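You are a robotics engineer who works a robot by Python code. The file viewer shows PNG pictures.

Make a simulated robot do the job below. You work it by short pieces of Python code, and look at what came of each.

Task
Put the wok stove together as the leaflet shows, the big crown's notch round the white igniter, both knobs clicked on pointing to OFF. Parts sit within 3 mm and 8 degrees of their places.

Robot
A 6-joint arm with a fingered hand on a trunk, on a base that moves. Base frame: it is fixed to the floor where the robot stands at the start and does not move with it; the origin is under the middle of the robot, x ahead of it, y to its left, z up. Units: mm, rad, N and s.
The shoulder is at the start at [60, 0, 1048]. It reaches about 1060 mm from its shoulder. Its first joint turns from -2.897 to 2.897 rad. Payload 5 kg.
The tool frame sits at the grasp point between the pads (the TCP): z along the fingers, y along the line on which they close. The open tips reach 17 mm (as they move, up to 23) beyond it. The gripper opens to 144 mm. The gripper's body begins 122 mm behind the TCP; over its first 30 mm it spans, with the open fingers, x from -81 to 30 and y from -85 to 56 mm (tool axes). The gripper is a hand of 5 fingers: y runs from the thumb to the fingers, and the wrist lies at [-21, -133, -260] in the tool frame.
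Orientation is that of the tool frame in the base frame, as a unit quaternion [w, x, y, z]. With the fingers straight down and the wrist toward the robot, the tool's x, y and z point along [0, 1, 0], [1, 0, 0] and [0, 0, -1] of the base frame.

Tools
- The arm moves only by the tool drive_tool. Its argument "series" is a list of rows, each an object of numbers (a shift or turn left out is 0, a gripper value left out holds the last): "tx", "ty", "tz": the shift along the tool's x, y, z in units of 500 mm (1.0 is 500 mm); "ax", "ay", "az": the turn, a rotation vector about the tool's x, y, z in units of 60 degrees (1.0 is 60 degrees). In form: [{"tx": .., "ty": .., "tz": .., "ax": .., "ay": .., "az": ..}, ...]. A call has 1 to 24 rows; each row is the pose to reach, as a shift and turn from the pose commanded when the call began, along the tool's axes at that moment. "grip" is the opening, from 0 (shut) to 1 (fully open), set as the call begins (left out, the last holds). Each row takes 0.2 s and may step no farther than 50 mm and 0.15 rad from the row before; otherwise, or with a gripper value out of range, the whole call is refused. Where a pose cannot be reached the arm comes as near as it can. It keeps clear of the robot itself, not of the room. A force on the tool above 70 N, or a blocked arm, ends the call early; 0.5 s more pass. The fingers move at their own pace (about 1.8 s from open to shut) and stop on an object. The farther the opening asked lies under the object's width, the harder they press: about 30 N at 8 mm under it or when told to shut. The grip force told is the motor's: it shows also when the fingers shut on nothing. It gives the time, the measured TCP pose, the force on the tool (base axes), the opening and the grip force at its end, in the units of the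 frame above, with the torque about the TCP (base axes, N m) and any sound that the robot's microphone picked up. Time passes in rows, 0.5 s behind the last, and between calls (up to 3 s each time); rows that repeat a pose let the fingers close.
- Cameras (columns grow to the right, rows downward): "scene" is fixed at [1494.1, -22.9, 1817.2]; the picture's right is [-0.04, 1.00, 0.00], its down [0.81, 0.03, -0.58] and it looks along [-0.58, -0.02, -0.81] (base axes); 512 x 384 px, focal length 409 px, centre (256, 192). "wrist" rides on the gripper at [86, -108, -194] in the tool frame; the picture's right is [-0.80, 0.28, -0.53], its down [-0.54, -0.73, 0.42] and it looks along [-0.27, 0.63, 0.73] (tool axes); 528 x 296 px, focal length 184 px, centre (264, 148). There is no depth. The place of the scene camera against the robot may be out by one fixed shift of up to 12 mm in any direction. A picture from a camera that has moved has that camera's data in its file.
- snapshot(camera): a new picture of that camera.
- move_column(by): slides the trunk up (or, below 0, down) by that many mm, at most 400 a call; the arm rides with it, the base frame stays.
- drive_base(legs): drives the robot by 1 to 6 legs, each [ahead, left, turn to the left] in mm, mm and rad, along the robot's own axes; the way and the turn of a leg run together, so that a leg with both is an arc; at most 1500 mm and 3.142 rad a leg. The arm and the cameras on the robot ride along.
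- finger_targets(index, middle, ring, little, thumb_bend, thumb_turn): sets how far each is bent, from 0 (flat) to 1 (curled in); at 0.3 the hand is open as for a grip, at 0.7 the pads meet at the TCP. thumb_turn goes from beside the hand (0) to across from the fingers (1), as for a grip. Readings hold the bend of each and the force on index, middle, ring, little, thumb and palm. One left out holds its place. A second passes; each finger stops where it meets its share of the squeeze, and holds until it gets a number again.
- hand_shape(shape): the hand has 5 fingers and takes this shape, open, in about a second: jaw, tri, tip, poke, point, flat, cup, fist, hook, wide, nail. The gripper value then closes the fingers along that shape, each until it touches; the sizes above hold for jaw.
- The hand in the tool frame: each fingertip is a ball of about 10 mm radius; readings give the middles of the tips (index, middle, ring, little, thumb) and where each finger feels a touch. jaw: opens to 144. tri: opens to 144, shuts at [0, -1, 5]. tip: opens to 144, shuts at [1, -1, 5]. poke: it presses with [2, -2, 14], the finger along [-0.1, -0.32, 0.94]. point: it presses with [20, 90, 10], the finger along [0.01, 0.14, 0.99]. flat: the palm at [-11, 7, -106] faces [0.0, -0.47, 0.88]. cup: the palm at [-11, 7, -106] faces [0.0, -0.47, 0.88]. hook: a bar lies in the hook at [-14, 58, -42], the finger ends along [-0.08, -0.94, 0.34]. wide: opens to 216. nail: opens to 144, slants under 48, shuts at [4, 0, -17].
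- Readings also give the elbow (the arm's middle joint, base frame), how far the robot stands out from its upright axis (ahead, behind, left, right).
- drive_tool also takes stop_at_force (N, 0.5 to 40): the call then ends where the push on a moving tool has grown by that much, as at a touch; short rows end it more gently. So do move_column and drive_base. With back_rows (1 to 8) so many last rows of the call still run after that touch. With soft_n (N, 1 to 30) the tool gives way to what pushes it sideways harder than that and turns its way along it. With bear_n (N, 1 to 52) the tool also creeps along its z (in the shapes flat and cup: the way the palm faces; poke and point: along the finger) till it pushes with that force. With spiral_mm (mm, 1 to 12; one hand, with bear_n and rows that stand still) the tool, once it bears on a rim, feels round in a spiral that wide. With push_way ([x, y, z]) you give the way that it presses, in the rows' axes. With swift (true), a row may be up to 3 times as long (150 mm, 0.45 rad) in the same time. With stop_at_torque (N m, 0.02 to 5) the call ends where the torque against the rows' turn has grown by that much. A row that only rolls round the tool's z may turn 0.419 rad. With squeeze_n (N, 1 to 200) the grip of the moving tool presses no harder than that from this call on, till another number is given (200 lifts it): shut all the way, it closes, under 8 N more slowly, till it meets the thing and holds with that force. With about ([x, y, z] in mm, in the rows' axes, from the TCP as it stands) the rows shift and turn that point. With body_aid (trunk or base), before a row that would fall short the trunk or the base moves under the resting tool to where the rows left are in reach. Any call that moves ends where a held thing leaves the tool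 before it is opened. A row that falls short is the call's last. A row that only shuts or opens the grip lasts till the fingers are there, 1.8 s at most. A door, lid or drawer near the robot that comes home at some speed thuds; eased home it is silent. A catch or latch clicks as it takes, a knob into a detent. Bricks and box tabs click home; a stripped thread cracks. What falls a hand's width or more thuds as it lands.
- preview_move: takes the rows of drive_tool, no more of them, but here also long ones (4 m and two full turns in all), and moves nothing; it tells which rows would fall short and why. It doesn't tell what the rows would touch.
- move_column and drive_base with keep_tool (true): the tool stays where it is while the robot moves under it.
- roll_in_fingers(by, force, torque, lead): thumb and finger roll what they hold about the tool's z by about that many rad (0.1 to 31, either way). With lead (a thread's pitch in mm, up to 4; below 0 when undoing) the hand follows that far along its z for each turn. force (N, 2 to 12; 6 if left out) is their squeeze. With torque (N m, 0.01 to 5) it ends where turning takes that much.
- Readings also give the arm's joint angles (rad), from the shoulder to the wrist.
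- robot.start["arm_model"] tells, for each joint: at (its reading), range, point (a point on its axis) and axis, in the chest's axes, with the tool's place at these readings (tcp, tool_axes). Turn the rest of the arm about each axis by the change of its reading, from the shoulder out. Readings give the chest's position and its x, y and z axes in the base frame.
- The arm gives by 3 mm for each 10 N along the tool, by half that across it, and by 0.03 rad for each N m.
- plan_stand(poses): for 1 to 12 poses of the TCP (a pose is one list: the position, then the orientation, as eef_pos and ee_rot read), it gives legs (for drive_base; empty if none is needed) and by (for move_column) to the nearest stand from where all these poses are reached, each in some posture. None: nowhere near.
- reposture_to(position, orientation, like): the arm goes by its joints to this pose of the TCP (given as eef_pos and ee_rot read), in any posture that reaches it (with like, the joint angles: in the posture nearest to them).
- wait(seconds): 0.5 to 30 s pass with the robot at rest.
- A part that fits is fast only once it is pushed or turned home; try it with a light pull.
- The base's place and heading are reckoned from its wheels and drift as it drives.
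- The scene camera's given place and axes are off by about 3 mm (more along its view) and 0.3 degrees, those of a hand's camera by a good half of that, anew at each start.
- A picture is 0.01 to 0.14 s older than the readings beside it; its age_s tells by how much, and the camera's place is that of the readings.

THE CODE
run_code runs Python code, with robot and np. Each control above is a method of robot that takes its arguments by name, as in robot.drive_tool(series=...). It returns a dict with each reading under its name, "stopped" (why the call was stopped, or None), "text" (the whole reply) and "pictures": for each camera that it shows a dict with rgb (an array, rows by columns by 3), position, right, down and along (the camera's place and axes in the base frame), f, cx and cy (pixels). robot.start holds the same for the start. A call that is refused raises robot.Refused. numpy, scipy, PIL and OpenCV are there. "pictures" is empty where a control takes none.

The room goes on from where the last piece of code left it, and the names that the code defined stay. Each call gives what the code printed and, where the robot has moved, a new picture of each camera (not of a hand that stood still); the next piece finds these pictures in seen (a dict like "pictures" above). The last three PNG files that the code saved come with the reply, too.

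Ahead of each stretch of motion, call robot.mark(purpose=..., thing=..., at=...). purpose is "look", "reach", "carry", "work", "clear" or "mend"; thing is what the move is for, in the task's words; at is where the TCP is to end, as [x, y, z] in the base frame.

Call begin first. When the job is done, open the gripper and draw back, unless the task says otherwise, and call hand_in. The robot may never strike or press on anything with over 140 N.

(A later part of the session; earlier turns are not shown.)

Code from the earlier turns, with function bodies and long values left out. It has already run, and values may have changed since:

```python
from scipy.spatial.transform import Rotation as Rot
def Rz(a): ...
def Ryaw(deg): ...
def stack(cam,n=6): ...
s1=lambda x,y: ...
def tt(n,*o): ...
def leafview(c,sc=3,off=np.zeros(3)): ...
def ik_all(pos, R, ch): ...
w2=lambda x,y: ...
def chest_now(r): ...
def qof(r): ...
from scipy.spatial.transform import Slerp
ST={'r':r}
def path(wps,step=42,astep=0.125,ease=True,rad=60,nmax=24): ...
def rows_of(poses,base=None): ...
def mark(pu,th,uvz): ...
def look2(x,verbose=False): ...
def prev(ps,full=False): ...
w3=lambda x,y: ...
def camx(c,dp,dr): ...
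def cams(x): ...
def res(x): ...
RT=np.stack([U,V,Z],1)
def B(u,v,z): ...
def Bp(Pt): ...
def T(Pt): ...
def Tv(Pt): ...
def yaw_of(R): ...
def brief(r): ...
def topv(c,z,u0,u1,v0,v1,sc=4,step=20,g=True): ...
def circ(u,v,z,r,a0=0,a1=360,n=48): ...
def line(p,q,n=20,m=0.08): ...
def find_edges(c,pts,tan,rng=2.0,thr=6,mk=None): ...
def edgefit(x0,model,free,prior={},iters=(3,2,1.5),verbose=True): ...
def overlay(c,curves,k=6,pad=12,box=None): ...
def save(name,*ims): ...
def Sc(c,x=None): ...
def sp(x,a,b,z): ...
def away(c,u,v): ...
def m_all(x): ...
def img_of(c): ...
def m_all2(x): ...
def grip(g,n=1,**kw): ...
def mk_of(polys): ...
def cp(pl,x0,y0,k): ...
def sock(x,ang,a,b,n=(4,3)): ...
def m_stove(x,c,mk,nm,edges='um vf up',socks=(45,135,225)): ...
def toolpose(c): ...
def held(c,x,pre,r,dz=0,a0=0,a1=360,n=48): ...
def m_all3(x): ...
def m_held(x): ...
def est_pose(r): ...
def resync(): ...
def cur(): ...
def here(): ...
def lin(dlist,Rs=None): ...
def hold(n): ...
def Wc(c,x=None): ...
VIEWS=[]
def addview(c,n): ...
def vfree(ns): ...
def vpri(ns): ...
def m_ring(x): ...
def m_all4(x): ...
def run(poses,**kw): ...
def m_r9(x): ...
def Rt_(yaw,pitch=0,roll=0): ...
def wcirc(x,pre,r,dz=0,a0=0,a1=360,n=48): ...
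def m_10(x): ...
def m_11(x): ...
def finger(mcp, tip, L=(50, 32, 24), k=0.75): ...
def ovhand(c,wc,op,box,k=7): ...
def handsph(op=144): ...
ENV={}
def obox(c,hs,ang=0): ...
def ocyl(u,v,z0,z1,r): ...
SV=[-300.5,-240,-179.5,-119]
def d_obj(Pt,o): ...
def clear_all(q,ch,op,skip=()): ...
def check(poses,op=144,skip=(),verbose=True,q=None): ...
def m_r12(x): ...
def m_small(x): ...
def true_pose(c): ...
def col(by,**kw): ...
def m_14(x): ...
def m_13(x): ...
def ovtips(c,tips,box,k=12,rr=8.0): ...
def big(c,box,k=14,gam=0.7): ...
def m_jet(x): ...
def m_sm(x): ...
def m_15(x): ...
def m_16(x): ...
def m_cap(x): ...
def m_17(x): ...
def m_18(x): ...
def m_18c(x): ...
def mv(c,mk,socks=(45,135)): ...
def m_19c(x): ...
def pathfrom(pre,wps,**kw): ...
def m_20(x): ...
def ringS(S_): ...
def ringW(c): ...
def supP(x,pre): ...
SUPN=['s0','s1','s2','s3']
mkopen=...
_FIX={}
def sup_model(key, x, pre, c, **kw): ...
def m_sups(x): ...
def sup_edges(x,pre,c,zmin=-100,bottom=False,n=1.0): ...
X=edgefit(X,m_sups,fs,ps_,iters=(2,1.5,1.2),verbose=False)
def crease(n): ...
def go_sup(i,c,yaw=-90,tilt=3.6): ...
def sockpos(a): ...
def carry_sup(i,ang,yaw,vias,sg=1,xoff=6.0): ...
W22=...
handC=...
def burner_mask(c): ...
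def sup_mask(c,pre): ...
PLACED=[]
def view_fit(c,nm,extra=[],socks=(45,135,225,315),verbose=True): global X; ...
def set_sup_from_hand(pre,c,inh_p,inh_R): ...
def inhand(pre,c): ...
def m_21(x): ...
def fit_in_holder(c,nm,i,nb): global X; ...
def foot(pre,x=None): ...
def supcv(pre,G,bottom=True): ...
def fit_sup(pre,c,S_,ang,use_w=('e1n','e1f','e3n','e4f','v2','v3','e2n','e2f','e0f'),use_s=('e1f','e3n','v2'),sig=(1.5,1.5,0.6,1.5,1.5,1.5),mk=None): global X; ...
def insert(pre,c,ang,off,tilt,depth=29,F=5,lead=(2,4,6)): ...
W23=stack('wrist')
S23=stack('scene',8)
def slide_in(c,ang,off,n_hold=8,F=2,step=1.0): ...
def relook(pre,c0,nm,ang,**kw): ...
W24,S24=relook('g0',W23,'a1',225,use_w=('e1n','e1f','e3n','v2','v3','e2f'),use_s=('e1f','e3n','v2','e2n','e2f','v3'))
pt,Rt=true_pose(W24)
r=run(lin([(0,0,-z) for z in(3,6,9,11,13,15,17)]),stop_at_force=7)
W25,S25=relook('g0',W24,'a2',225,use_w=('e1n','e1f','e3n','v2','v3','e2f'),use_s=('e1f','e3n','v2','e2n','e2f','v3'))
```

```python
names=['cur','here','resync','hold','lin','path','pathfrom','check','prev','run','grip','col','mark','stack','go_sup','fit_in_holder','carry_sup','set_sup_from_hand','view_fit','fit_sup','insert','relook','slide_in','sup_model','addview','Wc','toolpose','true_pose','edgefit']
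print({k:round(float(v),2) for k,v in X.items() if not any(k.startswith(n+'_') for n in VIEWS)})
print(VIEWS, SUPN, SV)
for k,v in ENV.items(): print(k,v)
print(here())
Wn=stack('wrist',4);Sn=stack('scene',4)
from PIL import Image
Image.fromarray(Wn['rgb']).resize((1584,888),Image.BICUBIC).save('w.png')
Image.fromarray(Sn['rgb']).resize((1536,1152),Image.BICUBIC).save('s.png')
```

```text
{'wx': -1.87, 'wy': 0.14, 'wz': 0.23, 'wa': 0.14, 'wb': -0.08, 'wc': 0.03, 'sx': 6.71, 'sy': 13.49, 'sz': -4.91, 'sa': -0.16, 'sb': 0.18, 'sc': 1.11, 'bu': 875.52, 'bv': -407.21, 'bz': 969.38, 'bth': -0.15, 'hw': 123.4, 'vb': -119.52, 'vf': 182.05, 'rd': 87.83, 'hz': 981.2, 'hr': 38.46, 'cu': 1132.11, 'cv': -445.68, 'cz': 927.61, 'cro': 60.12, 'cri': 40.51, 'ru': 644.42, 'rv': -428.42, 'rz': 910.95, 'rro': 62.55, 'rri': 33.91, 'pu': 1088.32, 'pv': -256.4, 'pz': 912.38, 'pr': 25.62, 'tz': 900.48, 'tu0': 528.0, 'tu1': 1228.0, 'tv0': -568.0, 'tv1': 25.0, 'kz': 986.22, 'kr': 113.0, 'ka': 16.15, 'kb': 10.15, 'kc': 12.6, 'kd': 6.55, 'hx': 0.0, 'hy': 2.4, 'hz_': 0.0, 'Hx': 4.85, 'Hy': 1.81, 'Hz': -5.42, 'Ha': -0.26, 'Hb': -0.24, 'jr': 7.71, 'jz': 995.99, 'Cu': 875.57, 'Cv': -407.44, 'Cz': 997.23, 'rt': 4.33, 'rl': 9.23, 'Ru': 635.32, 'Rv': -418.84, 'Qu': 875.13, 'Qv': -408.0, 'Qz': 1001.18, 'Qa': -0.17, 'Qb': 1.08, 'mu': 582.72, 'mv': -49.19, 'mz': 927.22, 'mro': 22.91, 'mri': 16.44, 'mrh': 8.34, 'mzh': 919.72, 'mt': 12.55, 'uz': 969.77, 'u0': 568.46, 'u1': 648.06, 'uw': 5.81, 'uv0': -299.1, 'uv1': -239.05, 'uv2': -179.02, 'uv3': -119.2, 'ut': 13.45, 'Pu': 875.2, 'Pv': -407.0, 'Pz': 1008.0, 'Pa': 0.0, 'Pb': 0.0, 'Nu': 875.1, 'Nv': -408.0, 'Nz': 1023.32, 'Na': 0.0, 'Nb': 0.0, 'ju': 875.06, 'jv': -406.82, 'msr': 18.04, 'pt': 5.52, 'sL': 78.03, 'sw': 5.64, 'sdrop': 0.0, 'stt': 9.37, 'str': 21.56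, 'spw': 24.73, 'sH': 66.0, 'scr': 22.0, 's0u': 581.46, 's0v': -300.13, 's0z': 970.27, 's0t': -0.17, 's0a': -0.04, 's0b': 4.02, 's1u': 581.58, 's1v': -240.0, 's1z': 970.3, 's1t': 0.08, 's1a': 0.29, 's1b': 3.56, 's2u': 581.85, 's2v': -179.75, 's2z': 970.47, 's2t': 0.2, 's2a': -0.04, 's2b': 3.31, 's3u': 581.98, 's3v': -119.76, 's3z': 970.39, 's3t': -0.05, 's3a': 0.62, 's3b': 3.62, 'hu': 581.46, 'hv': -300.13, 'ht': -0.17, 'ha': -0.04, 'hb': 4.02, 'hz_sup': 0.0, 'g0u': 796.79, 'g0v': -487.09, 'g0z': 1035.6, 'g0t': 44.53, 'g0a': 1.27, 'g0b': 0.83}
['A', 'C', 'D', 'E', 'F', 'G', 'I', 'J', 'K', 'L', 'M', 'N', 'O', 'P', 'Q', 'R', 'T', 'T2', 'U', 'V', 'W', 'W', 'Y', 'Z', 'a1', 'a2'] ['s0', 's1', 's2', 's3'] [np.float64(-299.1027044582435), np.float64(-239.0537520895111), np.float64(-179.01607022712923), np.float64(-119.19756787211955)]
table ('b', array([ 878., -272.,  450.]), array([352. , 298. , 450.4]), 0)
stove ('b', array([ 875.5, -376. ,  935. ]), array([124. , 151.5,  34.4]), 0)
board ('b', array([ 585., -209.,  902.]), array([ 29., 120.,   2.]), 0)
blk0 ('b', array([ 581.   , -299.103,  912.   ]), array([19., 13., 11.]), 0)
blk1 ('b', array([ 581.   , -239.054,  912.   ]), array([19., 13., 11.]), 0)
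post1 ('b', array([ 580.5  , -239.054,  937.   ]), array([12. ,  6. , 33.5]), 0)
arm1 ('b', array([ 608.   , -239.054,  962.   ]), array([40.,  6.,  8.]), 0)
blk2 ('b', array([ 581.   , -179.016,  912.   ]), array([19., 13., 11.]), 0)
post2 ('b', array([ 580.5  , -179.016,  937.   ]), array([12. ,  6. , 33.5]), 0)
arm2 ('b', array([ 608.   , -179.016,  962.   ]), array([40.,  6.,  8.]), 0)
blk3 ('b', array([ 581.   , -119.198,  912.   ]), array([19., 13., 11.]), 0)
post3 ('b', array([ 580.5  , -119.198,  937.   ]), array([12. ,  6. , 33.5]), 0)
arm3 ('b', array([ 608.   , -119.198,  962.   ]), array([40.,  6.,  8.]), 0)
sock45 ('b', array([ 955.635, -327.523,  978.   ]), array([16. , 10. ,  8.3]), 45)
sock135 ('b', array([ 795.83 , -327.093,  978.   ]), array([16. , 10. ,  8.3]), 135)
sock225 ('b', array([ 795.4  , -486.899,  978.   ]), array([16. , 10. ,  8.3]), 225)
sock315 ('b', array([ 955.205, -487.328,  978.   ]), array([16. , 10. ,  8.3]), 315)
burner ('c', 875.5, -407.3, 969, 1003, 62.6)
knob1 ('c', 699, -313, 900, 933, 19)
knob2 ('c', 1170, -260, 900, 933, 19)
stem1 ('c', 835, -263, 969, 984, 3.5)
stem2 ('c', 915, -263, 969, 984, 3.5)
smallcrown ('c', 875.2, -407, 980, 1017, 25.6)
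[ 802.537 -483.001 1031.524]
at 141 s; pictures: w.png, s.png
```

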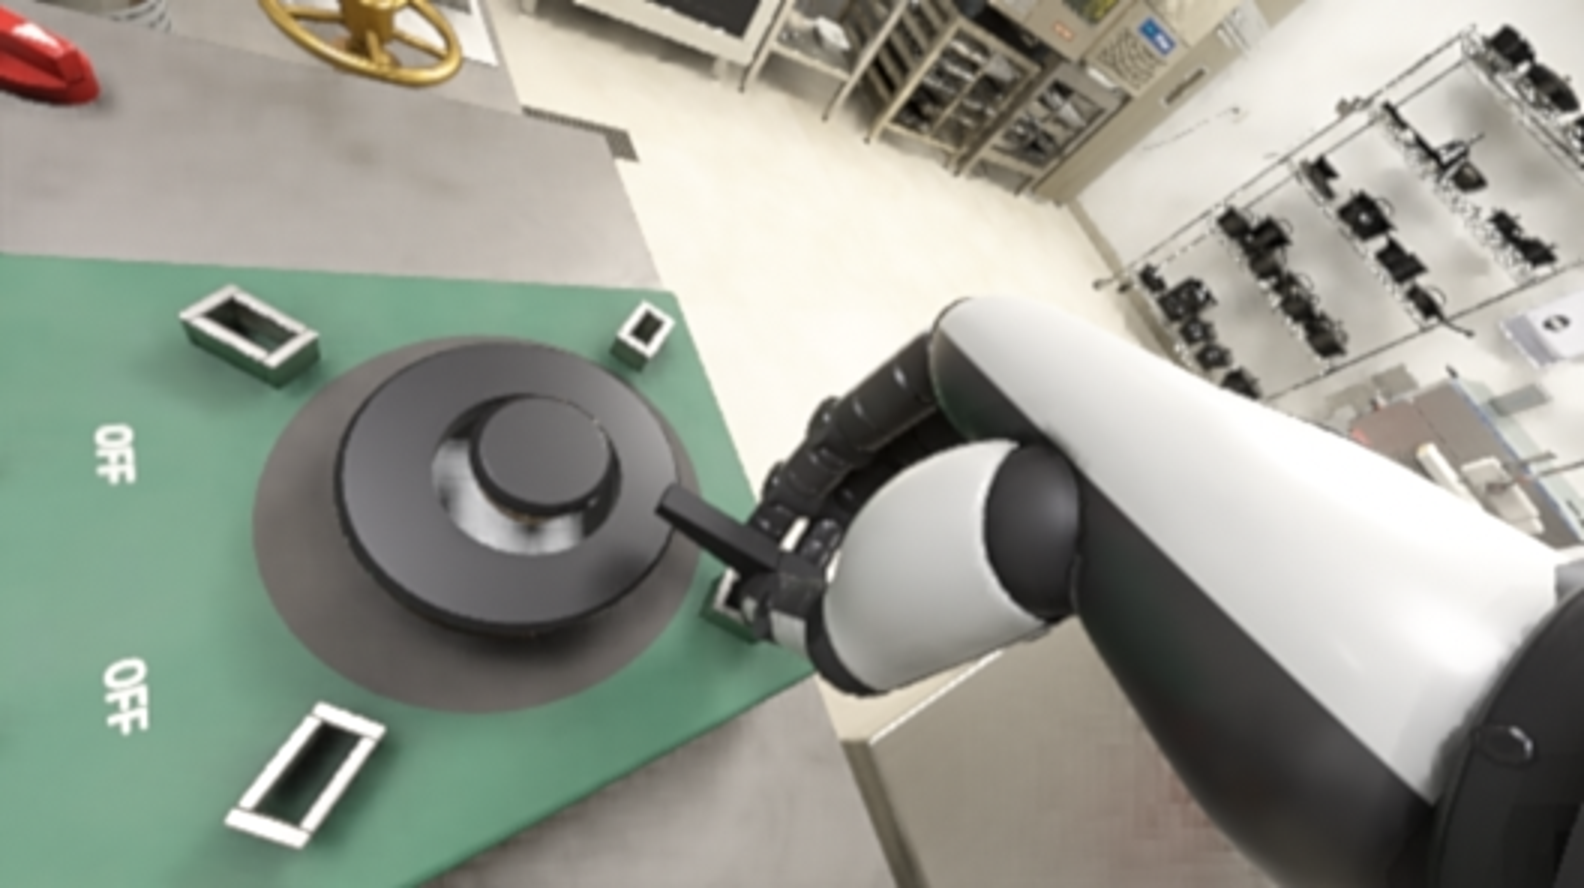

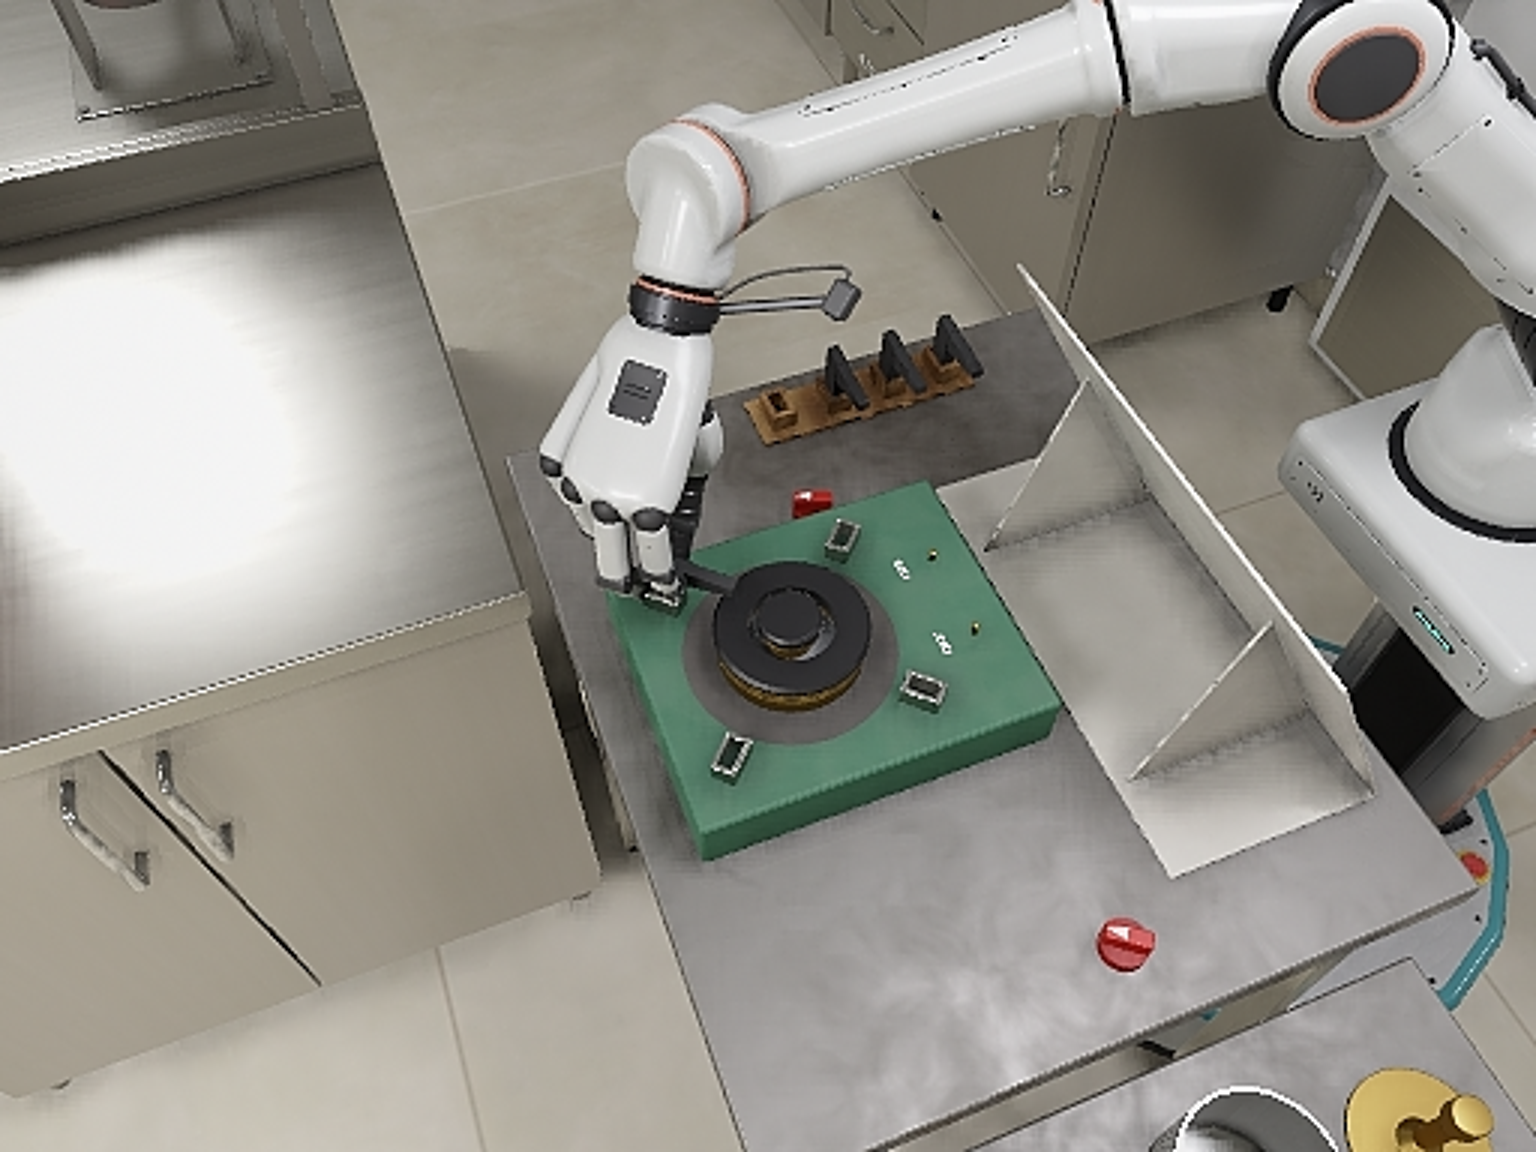

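```python
for i in range(14,26):
    c=globals()['W%d'%i];p_,R_=toolpose(c);print(i,c.get('nm'),T(p_).round(0),T(c['position']).round(0))
```

```text
14 L [ 876. -407. 1041.] [ 820. -275. 1232.]
15 V [ 874. -409. 1018.] [ 818. -277. 1208.]
16 P [1090. -258.  954.] [ 947. -280. 1144.]
17 Q [1090. -257.  917.] [ 952. -267. 1112.]
18 R [ 877. -404. 1037.] [ 828. -276. 1232.]
19 T2 [ 876. -408. 1022.] [ 827. -280. 1217.]
20 U [ 586. -301. 1004.] [ 672. -193. 1198.]
21 W [ 588. -302.  968.] [ 686. -195. 1156.]
22 Y [ 804. -482. 1057.] [ 791. -345. 1251.]
23 Z [ 798. -485. 1050.] [ 779. -346. 1242.]
24 a1 [ 802. -482. 1045.] [ 782. -343. 1237.]
25 a2 [ 802. -483. 1031.] [ 783. -344. 1224.]
at 141 s; pictures: none, as the robot has not moved
```

```python
def fit_ring(views,S_=None,free=('Qu','Qv','Qz','Qa','Qb'),verbose=True):
    global X
    def m(x):
        L=[]
        for c in views:
            G=Wc(c,x);a=away(G,x['Qu'],x['Qv']);mk=c['mkr']
            L+=[('ro'+c['nm'],G,wcirc(x,'Q',x['rro'],0,a-85,a+85,40),mk),('rn'+c['nm'],G,wcirc(x,'Q',x['rro'],0,a+115,a+245,30),mk),('ri'+c['nm'],G,wcirc(x,'Q',x['rri'],0,a+110,a+250,24),mk)]
        if S_ is not None:L+=ringS(S_)(x)
        return L
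    X=edgefit(X,m,list(free),{'Qz':(1002.5,1.0),'Qa':(0,1),'Qb':(0,1)},iters=(2.5,1.5,1.2),verbose=verbose)
    return m(X)
for c in (W22,W23,W24,W25):
    c['mkr']=mk_of([handC]+sup_mask(W25,'g0'))
X.update(Qu=874,Qv=-405.6,Qz=1002.5,Qa=0,Qb=0)
L=fit_ring([W24,W25])
save('a.png',overlay(Wc(W25),[l[2] for l in L[3:]],9,pad=25))
L=fit_ring([W24,W25],Sn)
L=fit_ring([W22,W23],Sn)
```

```text
Qu=873.25(0.12)  Qv=-405.19(0.07)  Qz=1001.56(0.32)  Qa=0.99(0.20)  Qb=-0.49(0.25)
roa1:30 0.12/0.25  rna1:13 -0.13/0.36  ria1:22 -0.02/0.42  roa2:31 -0.09/0.39  rna2:14 -0.15/0.31  ria2:22 0.01/0.36
Qu=873.33(0.08)  Qv=-405.20(0.06)  Qz=1001.40(0.17)  Qa=0.82(0.18)  Qb=-0.47(0.18)
roa1:30 0.10/0.26  rna1:13 -0.16/0.36  ria1:22 -0.05/0.43  roa2:30 -0.07/0.34  rna2:14 -0.16/0.31  ria2:22 0.03/0.37  So:27 -0.03/0.22  Sb:10 -0.07/0.49
Qu=873.17(0.09)  Qv=-405.13(0.06)  Qz=1001.28(0.18)  Qa=1.05(0.20)  Qb=-1.03(0.20)
roY:34 0.08/0.37  rnY:15 -0.08/0.31  riY:23 -0.13/0.32  roZ:33 -0.01/0.30  rnZ:16 -0.14/0.28  riZ:22 0.11/0.38  So:28 -0.05/0.32  Sb:12 -0.12/0.57
at 141 s; pictures: a.png
```

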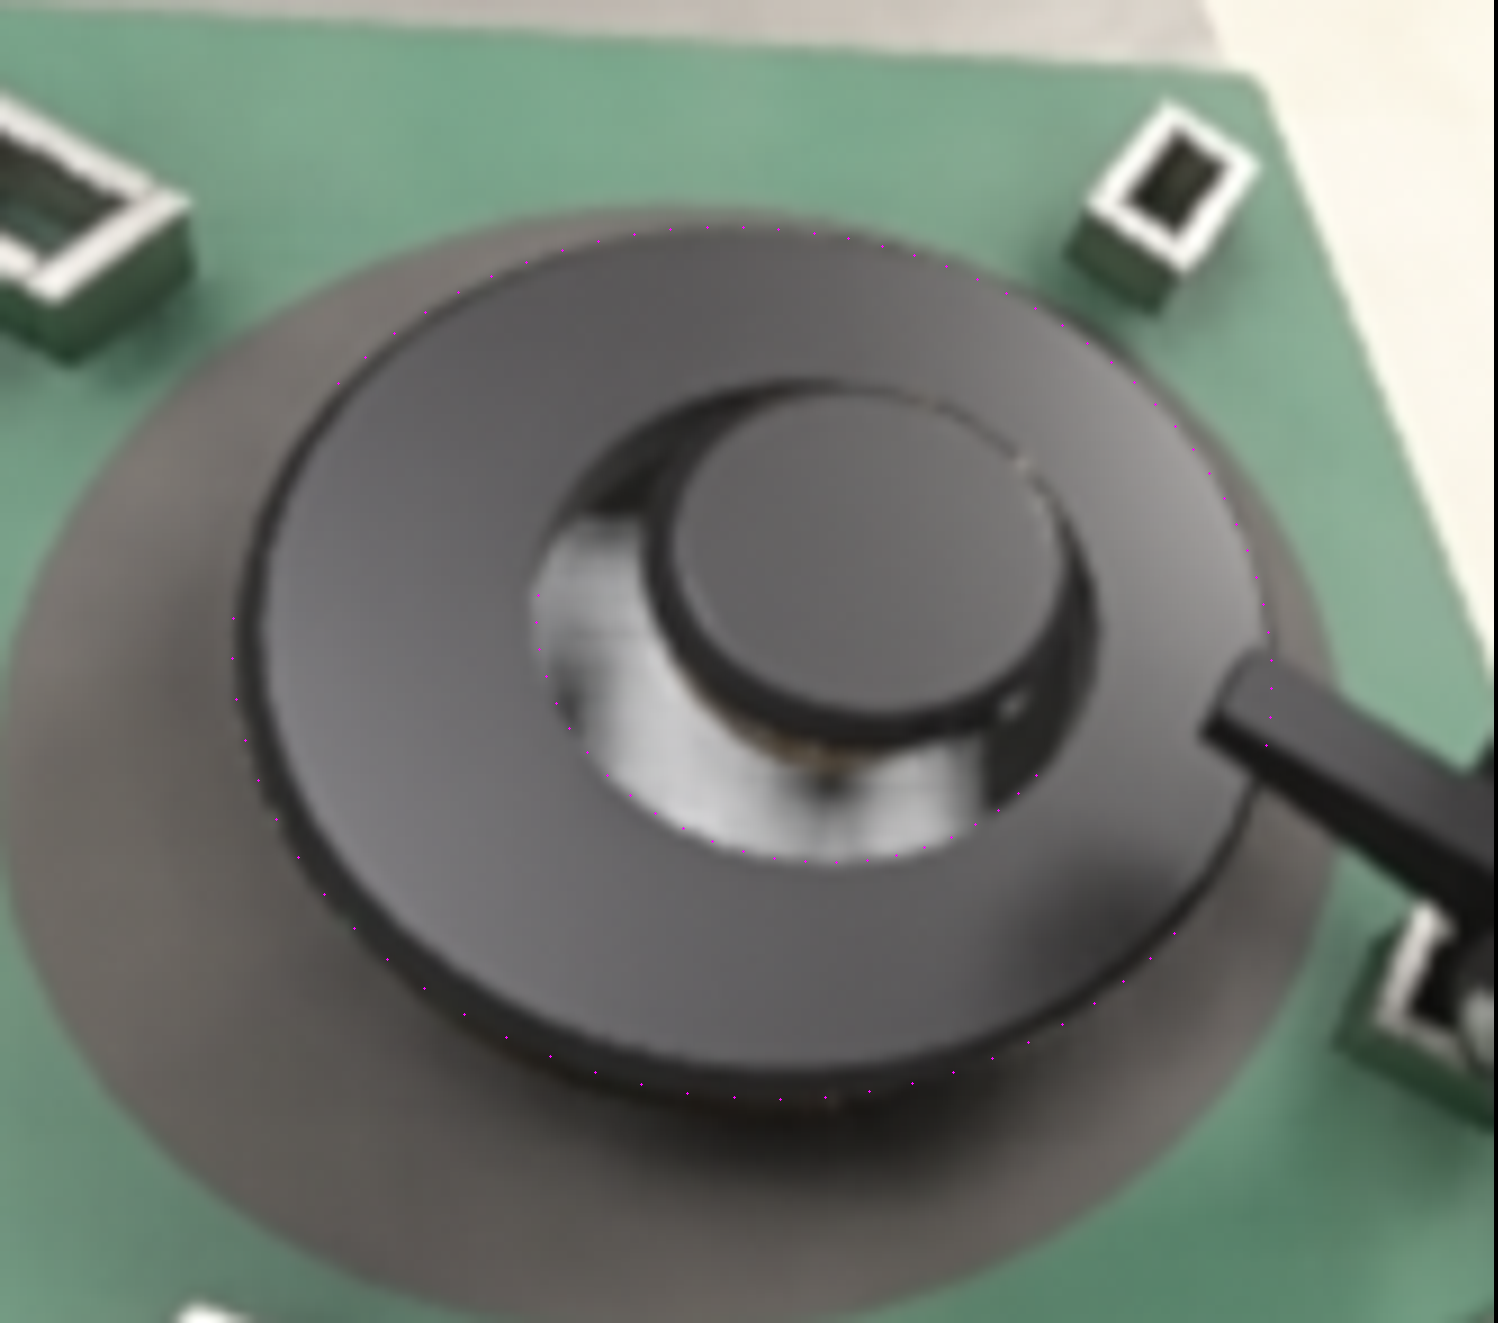

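```python
X.update(qrt=61.0,qrb=62.5,qh=5.5,qri=34.0,qrf=62.3,Qu=873.6,Qv=-405.8,Qz=1003,Qa=0,Qb=0)
def ring_model(x,views,S_=None):
    L=[]
    for c in views:
        G=Wc(c,x);a=away(G,x['Qu'],x['Qv']);mk=c['mkr']
        L+=[('tn'+c['nm'],G,wcirc(x,'Q',x['qrt'],0,a+110,a+250,36),mk),
            ('in'+c['nm'],G,wcirc(x,'Q',x['qri'],0,a+130,a+250,24),mk),
            ('if'+c['nm'],G,wcirc(x,'Q',x['qri'],0,a+30,a+80,10),mk),
            ('ig'+c['nm'],G,wcirc(x,'Q',x['qri'],0,a-100,a-50,10),mk),
            ('tf'+c['nm'],G,wcirc(x,'Q',x['qrf'],0,a-50,a+50,24),mk)]
    return L
vs=[W22,W23,W24,W25]
Y=edgefit(X,lambda x:ring_model(x,vs),['Qu','Qv','Qz','qrt','qri','qrf'],{'Qz':(1003,2.0)},iters=(1.6,1.3,1.0))
save('a.png',overlay(Wc(W25),[l[2] for l in ring_model(Y,[W25])],9,pad=25))
save('b.png',topv(Wc(W25),1003,795,955,-487,-327,sc=6,step=20,g=False),topv(Sc(Sn),1003,795,955,-487,-327,sc=6,step=20,g=False))
```

```text
Qu=872.80(0.40)  Qv=-404.80(0.28)  Qz=1006.23(1.04)  qrt=59.29(0.27)  qri=34.56(0.16)  qrf=59.94(0.29)
tnY:36 -0.07/0.09  inY:22 -0.07/0.20  ifY:10 -0.04/0.14  igY:10 0.11/0.26  tfY:23 -0.12/0.47  tnZ:36 0.03/0.11  inZ:21 -0.00/0.19  ifZ:10 0.05/0.06  igZ:10 -0.09/0.23  tfZ:21 -0.17/0.42  tna1:33 -0.03/0.10  ina1:21 0.02/0.19  ifa1:10 0.03/0.13  iga1:10 0.00/0.16  tfa1:19 0.20/0.35  tna2:31 0.06/0.11  ina2:21 0.05/0.15  ifa2:10 -0.04/0.17  iga2:10 -0.00/0.12  tfa2:19 -0.08/0.48
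at 141 s; pictures: a.png, b.png
```

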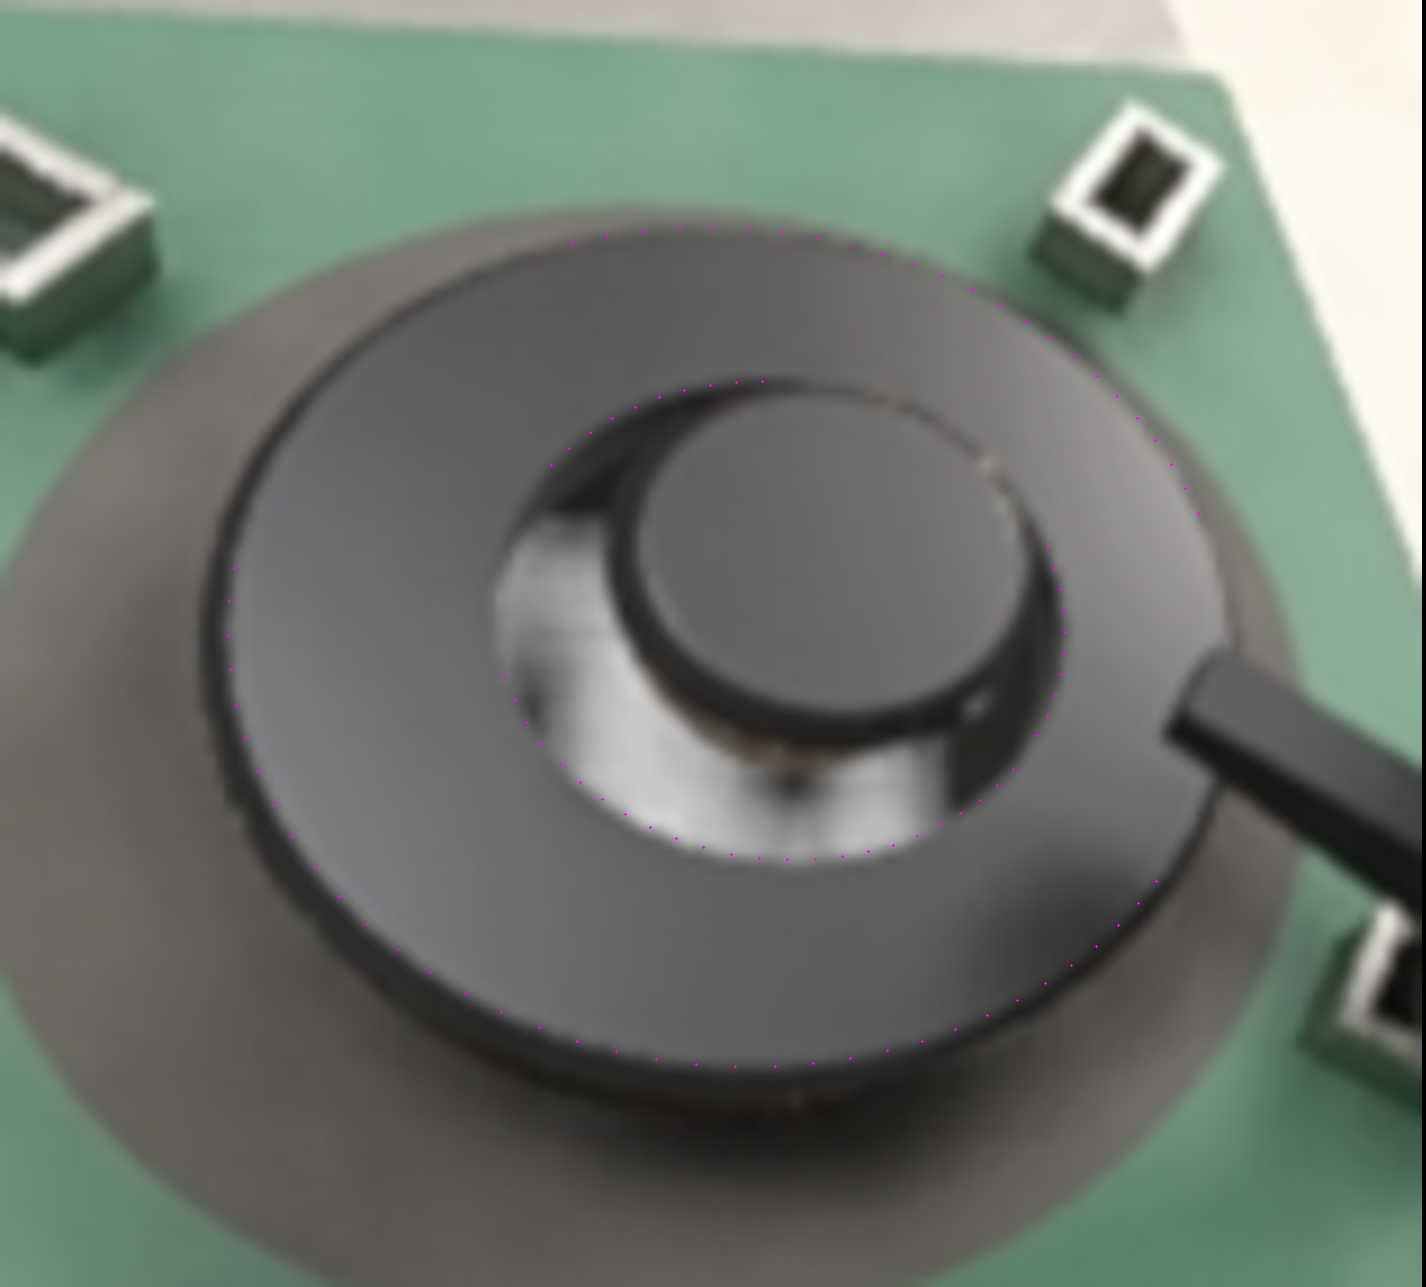

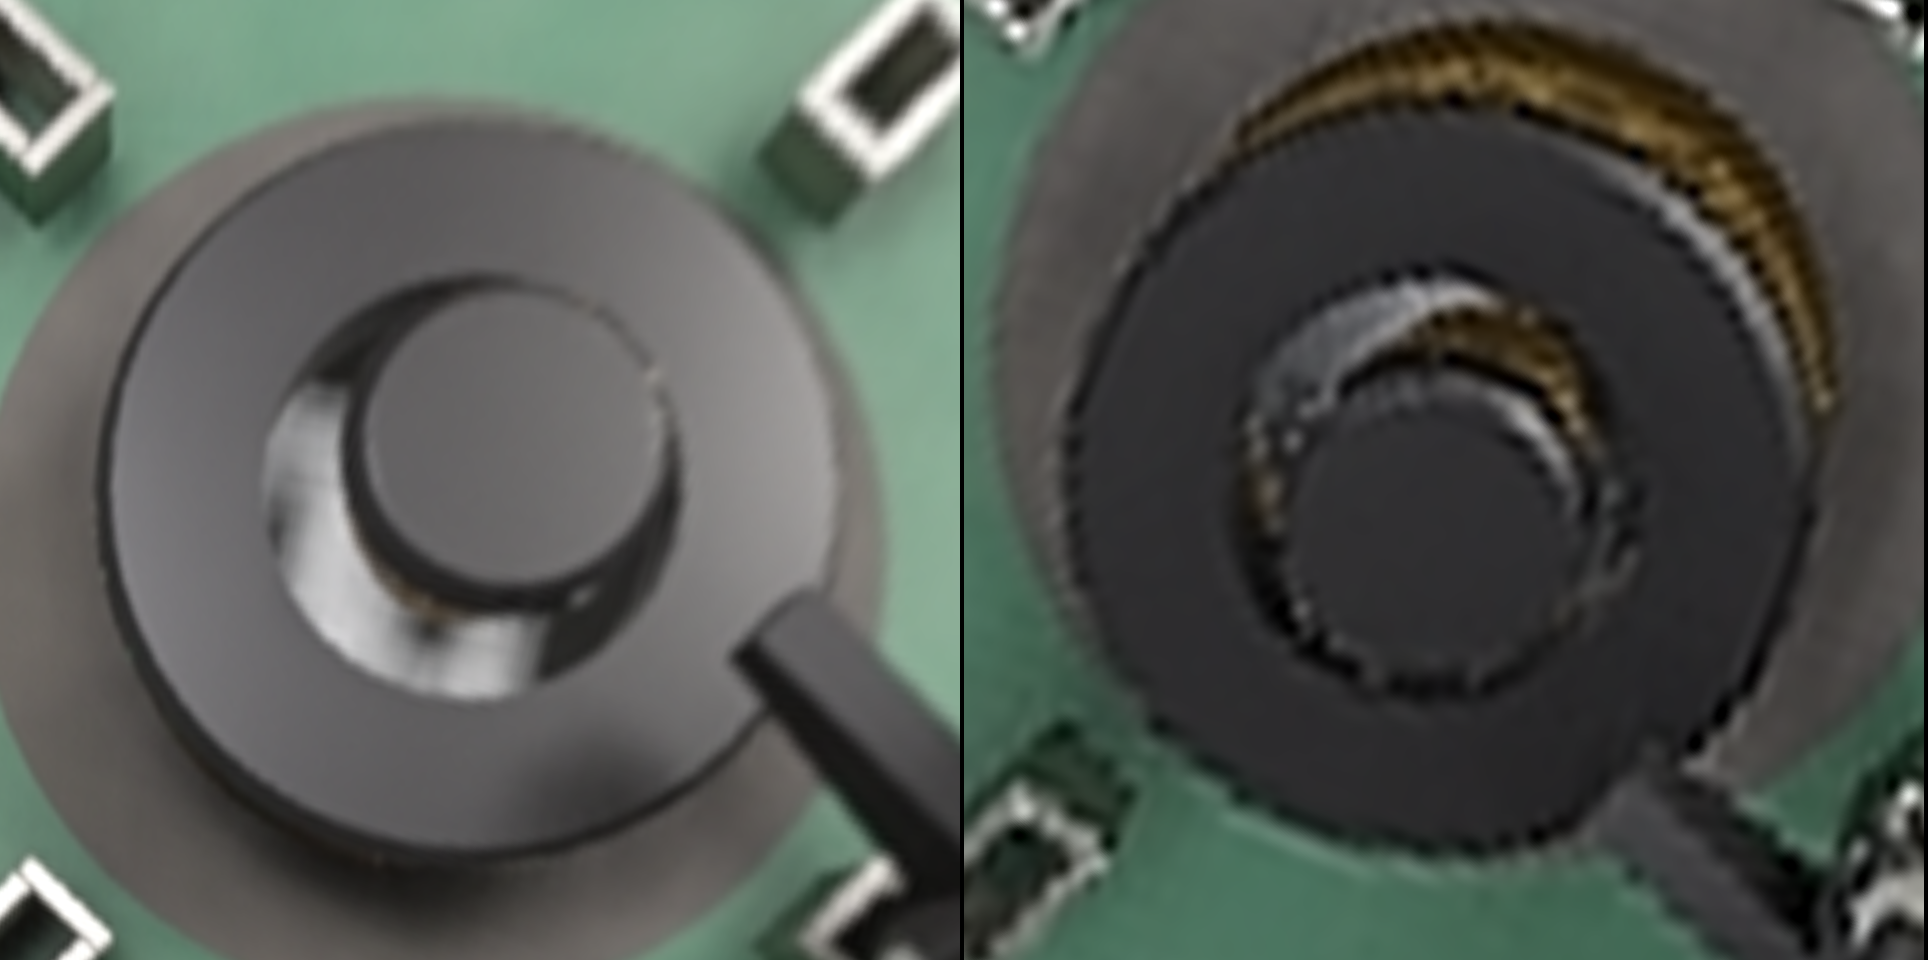

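```python
def add_placed(i,ang):
    s_=sockpos(ang);e=np.array([np.cos(np.radians(ang)),np.sin(np.radians(ang)),0])
    ENV['P%d'%i]=obox([s_[0],s_[1],1003],[12.5,6,33],ang)
    c_=s_-e*27;ENV['A%d'%i]=obox([c_[0],c_[1],1026],[39.5,6,10],ang)
    if 'g%d'%i not in PLACED:PLACED.append('g%d'%i)
add_placed(0,225)
ST['cmd']=true_pose(W25);h=here();R0=cur()[1];print(h)
Rg=Ryaw(-90);g=np.array([586.5,-240.5,1003])
ps=pathfrom(hold(2)+lin([(0,0,6),(0,0,18)]),[((h[0]-4,h[1]+4,1078),R0),((g[0]+12,g[1]-12,1050),Rg),((g[0],g[1],1016),Rg)],step=42,rad=35)
ps+=[(B(g[0],g[1],1008),Rg),(B(*g),Rg)]
for p_,R_ in ps:print(T(p_).round(0),end=' ')
print()
check(ps[2:],72);prev(ps)
```

```text
[ 801.713 -483.522 1031.863]
[ 802. -484. 1032.] [ 802. -484. 1032.] [ 802. -484. 1038.] [ 802. -484. 1050.] [ 796. -477. 1069.] [ 769. -447. 1074.] [ 742. -417. 1070.] [ 716. -386. 1066.] [ 689. -355. 1063.] [ 662. -324. 1059.] [ 635. -294. 1055.] [ 608. -264. 1048.] [ 591. -245. 1029.] [ 586. -241. 1016.] [ 586. -241. 1008.] [ 586. -241. 1003.] 
rows 14 clear ['post2 20@13', 'arm2 21@13', 'P0 23@3', 'A0 23@3'] max dq 0.15 err 0.0001 min q6 0.71 min q2 0.3 q end [ 0.85  0.35  1.91  0.71  0.71 -1.72]
every row is in reach
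at 141 s; pictures: scene, wrist
```

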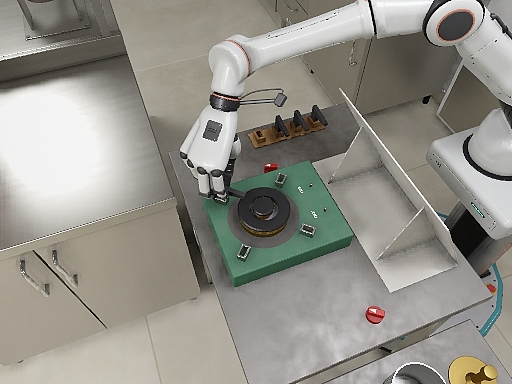

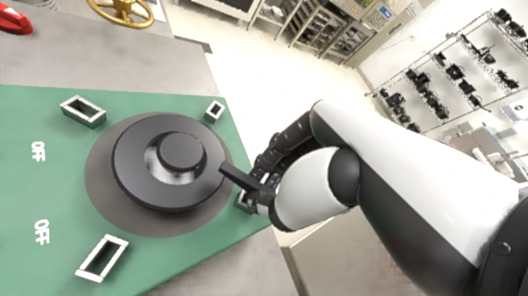

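```python
mark('clear','pan support',(h[0],h[1],1060))
r=run(hold(2)+lin([(0,0,5),(0,0,15),(0,0,28)]),grip=0.5)
print(r['fingertips'],r['finger forces'])
ps=path([((h[0]-12,h[1]+14,1076),R0),((g[0]+12,g[1]-12,1050),Rg),((g[0],g[1],1016),Rg)],step=42,rad=35)+[(B(g[0],g[1],1008),Rg),(B(*g),Rg)]
check(ps,72)
mark('reach','pan support',g)
r=run(ps)
W26=stack('wrist');addview(W26,'b1')
print(T(toolpose(W26)[0]))
```

```text
t 143.5 stop None uvz [ 802.  -483.2 1058.4] yaw -45.2 z [ 0.026 -0.008 -1.   ] F(uvz) [0.3 0.7 0. ] M [-0.01 -0.    0.01] w 72.0 gf 0.1 trunk [-585.0, 5.0]
  cmd [ 801.7 -483.5 1059.9] cam-cmd [-0.1  0.6 -1.7] [-0.1  -0.13 -0.03] read-cmd [ 0.3  0.3 -1.5]
[[12.2, 46.9, 5.3], [-13.8, 46.1, 5.2], [-35.3, -9.4, -78.3], [-50.6, -12.7, -88.0], [0.1, -47.7, 3.4]] [0.1, 0.0, 0.0, 0.1, 0.0, 0.1]
rows 12 clear ['post2 20@11', 'arm2 21@11', 'P0 22@1', 'A0 22@1'] max dq 0.15 err 0.0001 min q6 0.71 min q2 0.3 q end [ 0.85  0.35  1.91  0.71  0.71 -1.72]
t 146.3 stop None uvz [ 584.7 -241.2  998.2] yaw -89.8 z [ 0.006  0.001 -1.   ] F(uvz) [-0.3  0.7  0. ] M [ 0.   -0.01  0.01] w 72.1 gf 0.0 trunk [-585.0, 5.0]
  cmd [ 586.5 -240.5 1003. ] cam-cmd [-1.2  0.2 -2.8] [ 0.05 -0.21  0.24] read-cmd [-1.8 -0.7 -4.8]
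[ 585.302 -240.331 1000.194]
at 146 s; pictures: scene, wrist
```

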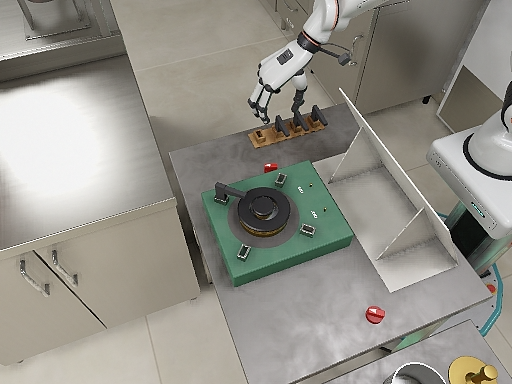

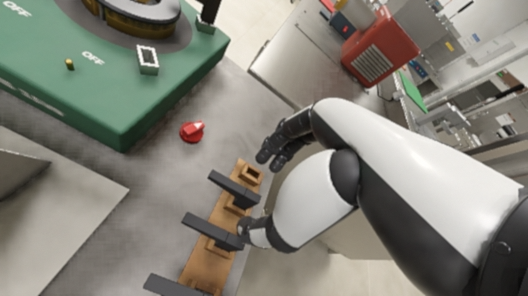

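```python
def hover_fit(c,ids,mk):
    global X
    nm=c['nm']
    def m(x):
        G=Wc(c,x);L=[]
        for j in ids:L+=[(SUPN[j]+k,G,cv,mk) for k,cv in sup_model((nm,j),x,SUPN[j],G,zmin=-46)]
        return L
    pr_={nm+'_'+k:(0,1.5 if k in'xyz' else 0.12) for k in'xyzabc'}
    X=edgefit(X,m,vfree([nm]),pr_,iters=(3,2,1.3))
    print('tcp',T(true_pose(c)[0]));return m(X)
L=hover_fit(W26,[1,2,3],mkopen)
save('a.png',overlay(Wc(W26),[l[2] for l in L],8,pad=15))
```

```text
b1_x=-1.02(0.60)  b1_y=0.43(0.44)  b1_z=0.37(0.27)  b1_a=-0.06(0.11)  b1_b=-0.10(0.14)  b1_c=0.15(0.07)
s1e0n:6 0.03/0.05  s1e0f:6 -0.24/0.09  s1e1n:14 -0.01/0.06  s1e1f:14 0.07/0.12  s1e2f:2 -0.22/0.00  s1e3n:12 0.08/0.05  s1e4f:0 0.00/0.00  s1e6n:10 0.01/0.14  s1v0:3 0.04/0.00  s1v3:3 -0.30/0.06  s2e0n:4 0.10/0.05  s2e0f:2 -0.12/0.06  s2e1n:12 -0.04/0.07  s2e1f:14 -0.03/0.06  s2e2f:2 0.03/0.13  s2e3n:12 -0.29/0.13  s2e4f:0 0.00/0.00  s2e6n:10 -0.52/0.11  s2v0:1 0.04/0.00  s2v3:3 -0.14/0.06  s3e0n:0 0.00/0.00  s3e0f:0 0.00/0.00  s3e1n:12 -0.31/0.26  s3e1f:1 1.22/0.00  s3e2f:2 -0.15/0.00  s3e3n:12 0.03/0.12  s3e4f:0 0.00/0.00  s3e6n:0 0.00/0.00  s3v0:0 0.00/0.00  s3v3:3 -0.10/0.00
tcp [ 584.555 -239.516 1000.564]
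at 146 s; pictures: a.png
```

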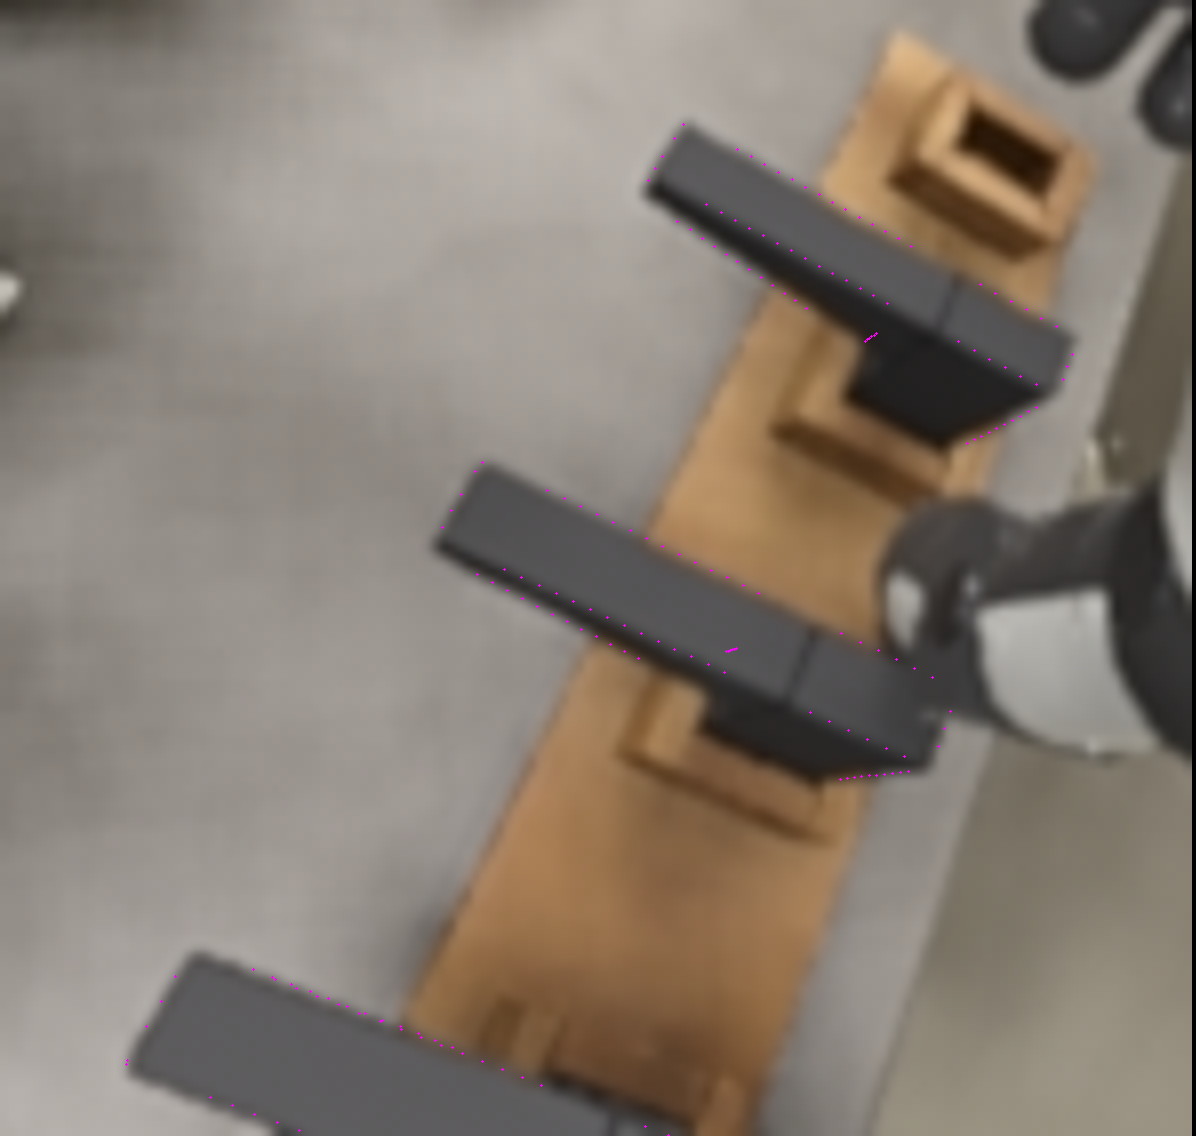

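```python
def go_sup(i,c,yaw=-90,tilt=3.6,w=0.3):
    n=SUPN[i];pt,Rt=true_pose(c);p0,R0=cur();pt=w*pt+(1-w)*p0;Rt=Slerp([0,1],Rot.from_matrix([R0,Rt]))(0.5).as_matrix();ST['cmd']=(pt,Rt)
    sg=1 if yaw==-90 else -1
    Rg=Rz(np.radians(X[n+'t']*0.5))@Rt_(yaw,0,-tilt*sg)
    g=np.array([X[n+'u']+5.3-1.0*sg,X[n+'v']-1.3*sg,967.2]);h=here()
    sl=Slerp([0,1],Rot.from_matrix([Rt,Rg]))
    ts=[(.35,.03),(.7,.1),(.95,.2),(1,.38),(1,.6),(1,.82),(1,.95),(1,1)]
    ps=[(B(*(h[:2]+(g[:2]-h[:2])*a),h[2]+(g[2]-h[2])*b),sl(a).as_matrix()) for a,b in ts]
    check(ps,lambda k:max(32,72-16*k),skip=('post%d'%i,'arm%d'%i))
    mark('reach','pan support',g)
    r=run(ps,grip=32/144);print(r['fingertips'],r['finger forces'])
    return r
r=go_sup(1,W26)
if not r['stopped'] and max(r['finger forces'])<1:
    r=grip(0.0,squeeze_n=20)
    W27=stack('wrist');ip1,iR1,L=fit_in_holder(W27,'b2',1,[2])
    save('a.png',overlay(Wc(W27),[l[2] for l in L],8,pad=25))
```

```text
rows 8 clear ['post2 10@7', 'arm2 10@7', 'leaf 18@7', 'blk1 31@7'] max dq 0.03 err 0.0001 min q6 0.58 min q2 0.34 q end [ 0.83  0.39  1.96  0.86  0.58 -1.83]
t 148.2 stop None uvz [ 586.8 -240.3  966.7] yaw -90.2 z [-0.061  0.001 -0.998] F(uvz) [-0.1  0.7  0. ] M [ 0.   -0.01 -0.02] w 30.5 gf 0.0 trunk [-585.0, 5.0]
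  cmd [ 585.9 -241.3  967.2] cam-cmd [ 0.1  2.2 -0.7] [ 0.05 -0.04 -0.2 ] read-cmd [ 1.   1.  -0.5]
[[12.0, 26.3, 5.7], [-12.4, 26.2, 6.4], [-35.3, -9.4, -78.3], [-51.8, -12.2, -88.2], [0.3, -27.5, 4.3]] [0.0, 0.1, 0.0, 0.0, 0.0, 0.0]
t 149.9 stop None uvz [ 586.8 -241.4  965.7] yaw -90.2 z [-0.061  0.001 -0.998] F(uvz) [ 1.1 -1.  -0.2] M [-0.02 -0.01  0.01] w 7.1 gf 20.3 trunk [-585.0, 5.0]
   ['mean force: [0.23, -0.46, 0.28]', 'touch: [[11.8, 3.9, 5.7], [-12.7, 4.6, 6.1], -, -, [0.3, -7.5, 3.2]]']
  tips [[12.4, 11.4, 6.0], [-13.3, 11.9, 4.4], [-34.9, -10.6, -85.8], [-51.1, -9.2, -94.7], [-0.2, -15.9, 3.9]] ff [9.3, 8.8, 0.0, 0.0, 17.7, 0.0]
in holder [581.91, -238.5, 970.19, -0.08, -1.37, 3.84] in hand [-4.683  0.451 -5.442] [-0.812 -0.311  0.058]
at 150 s; pictures: scene, wrist, a.png
```

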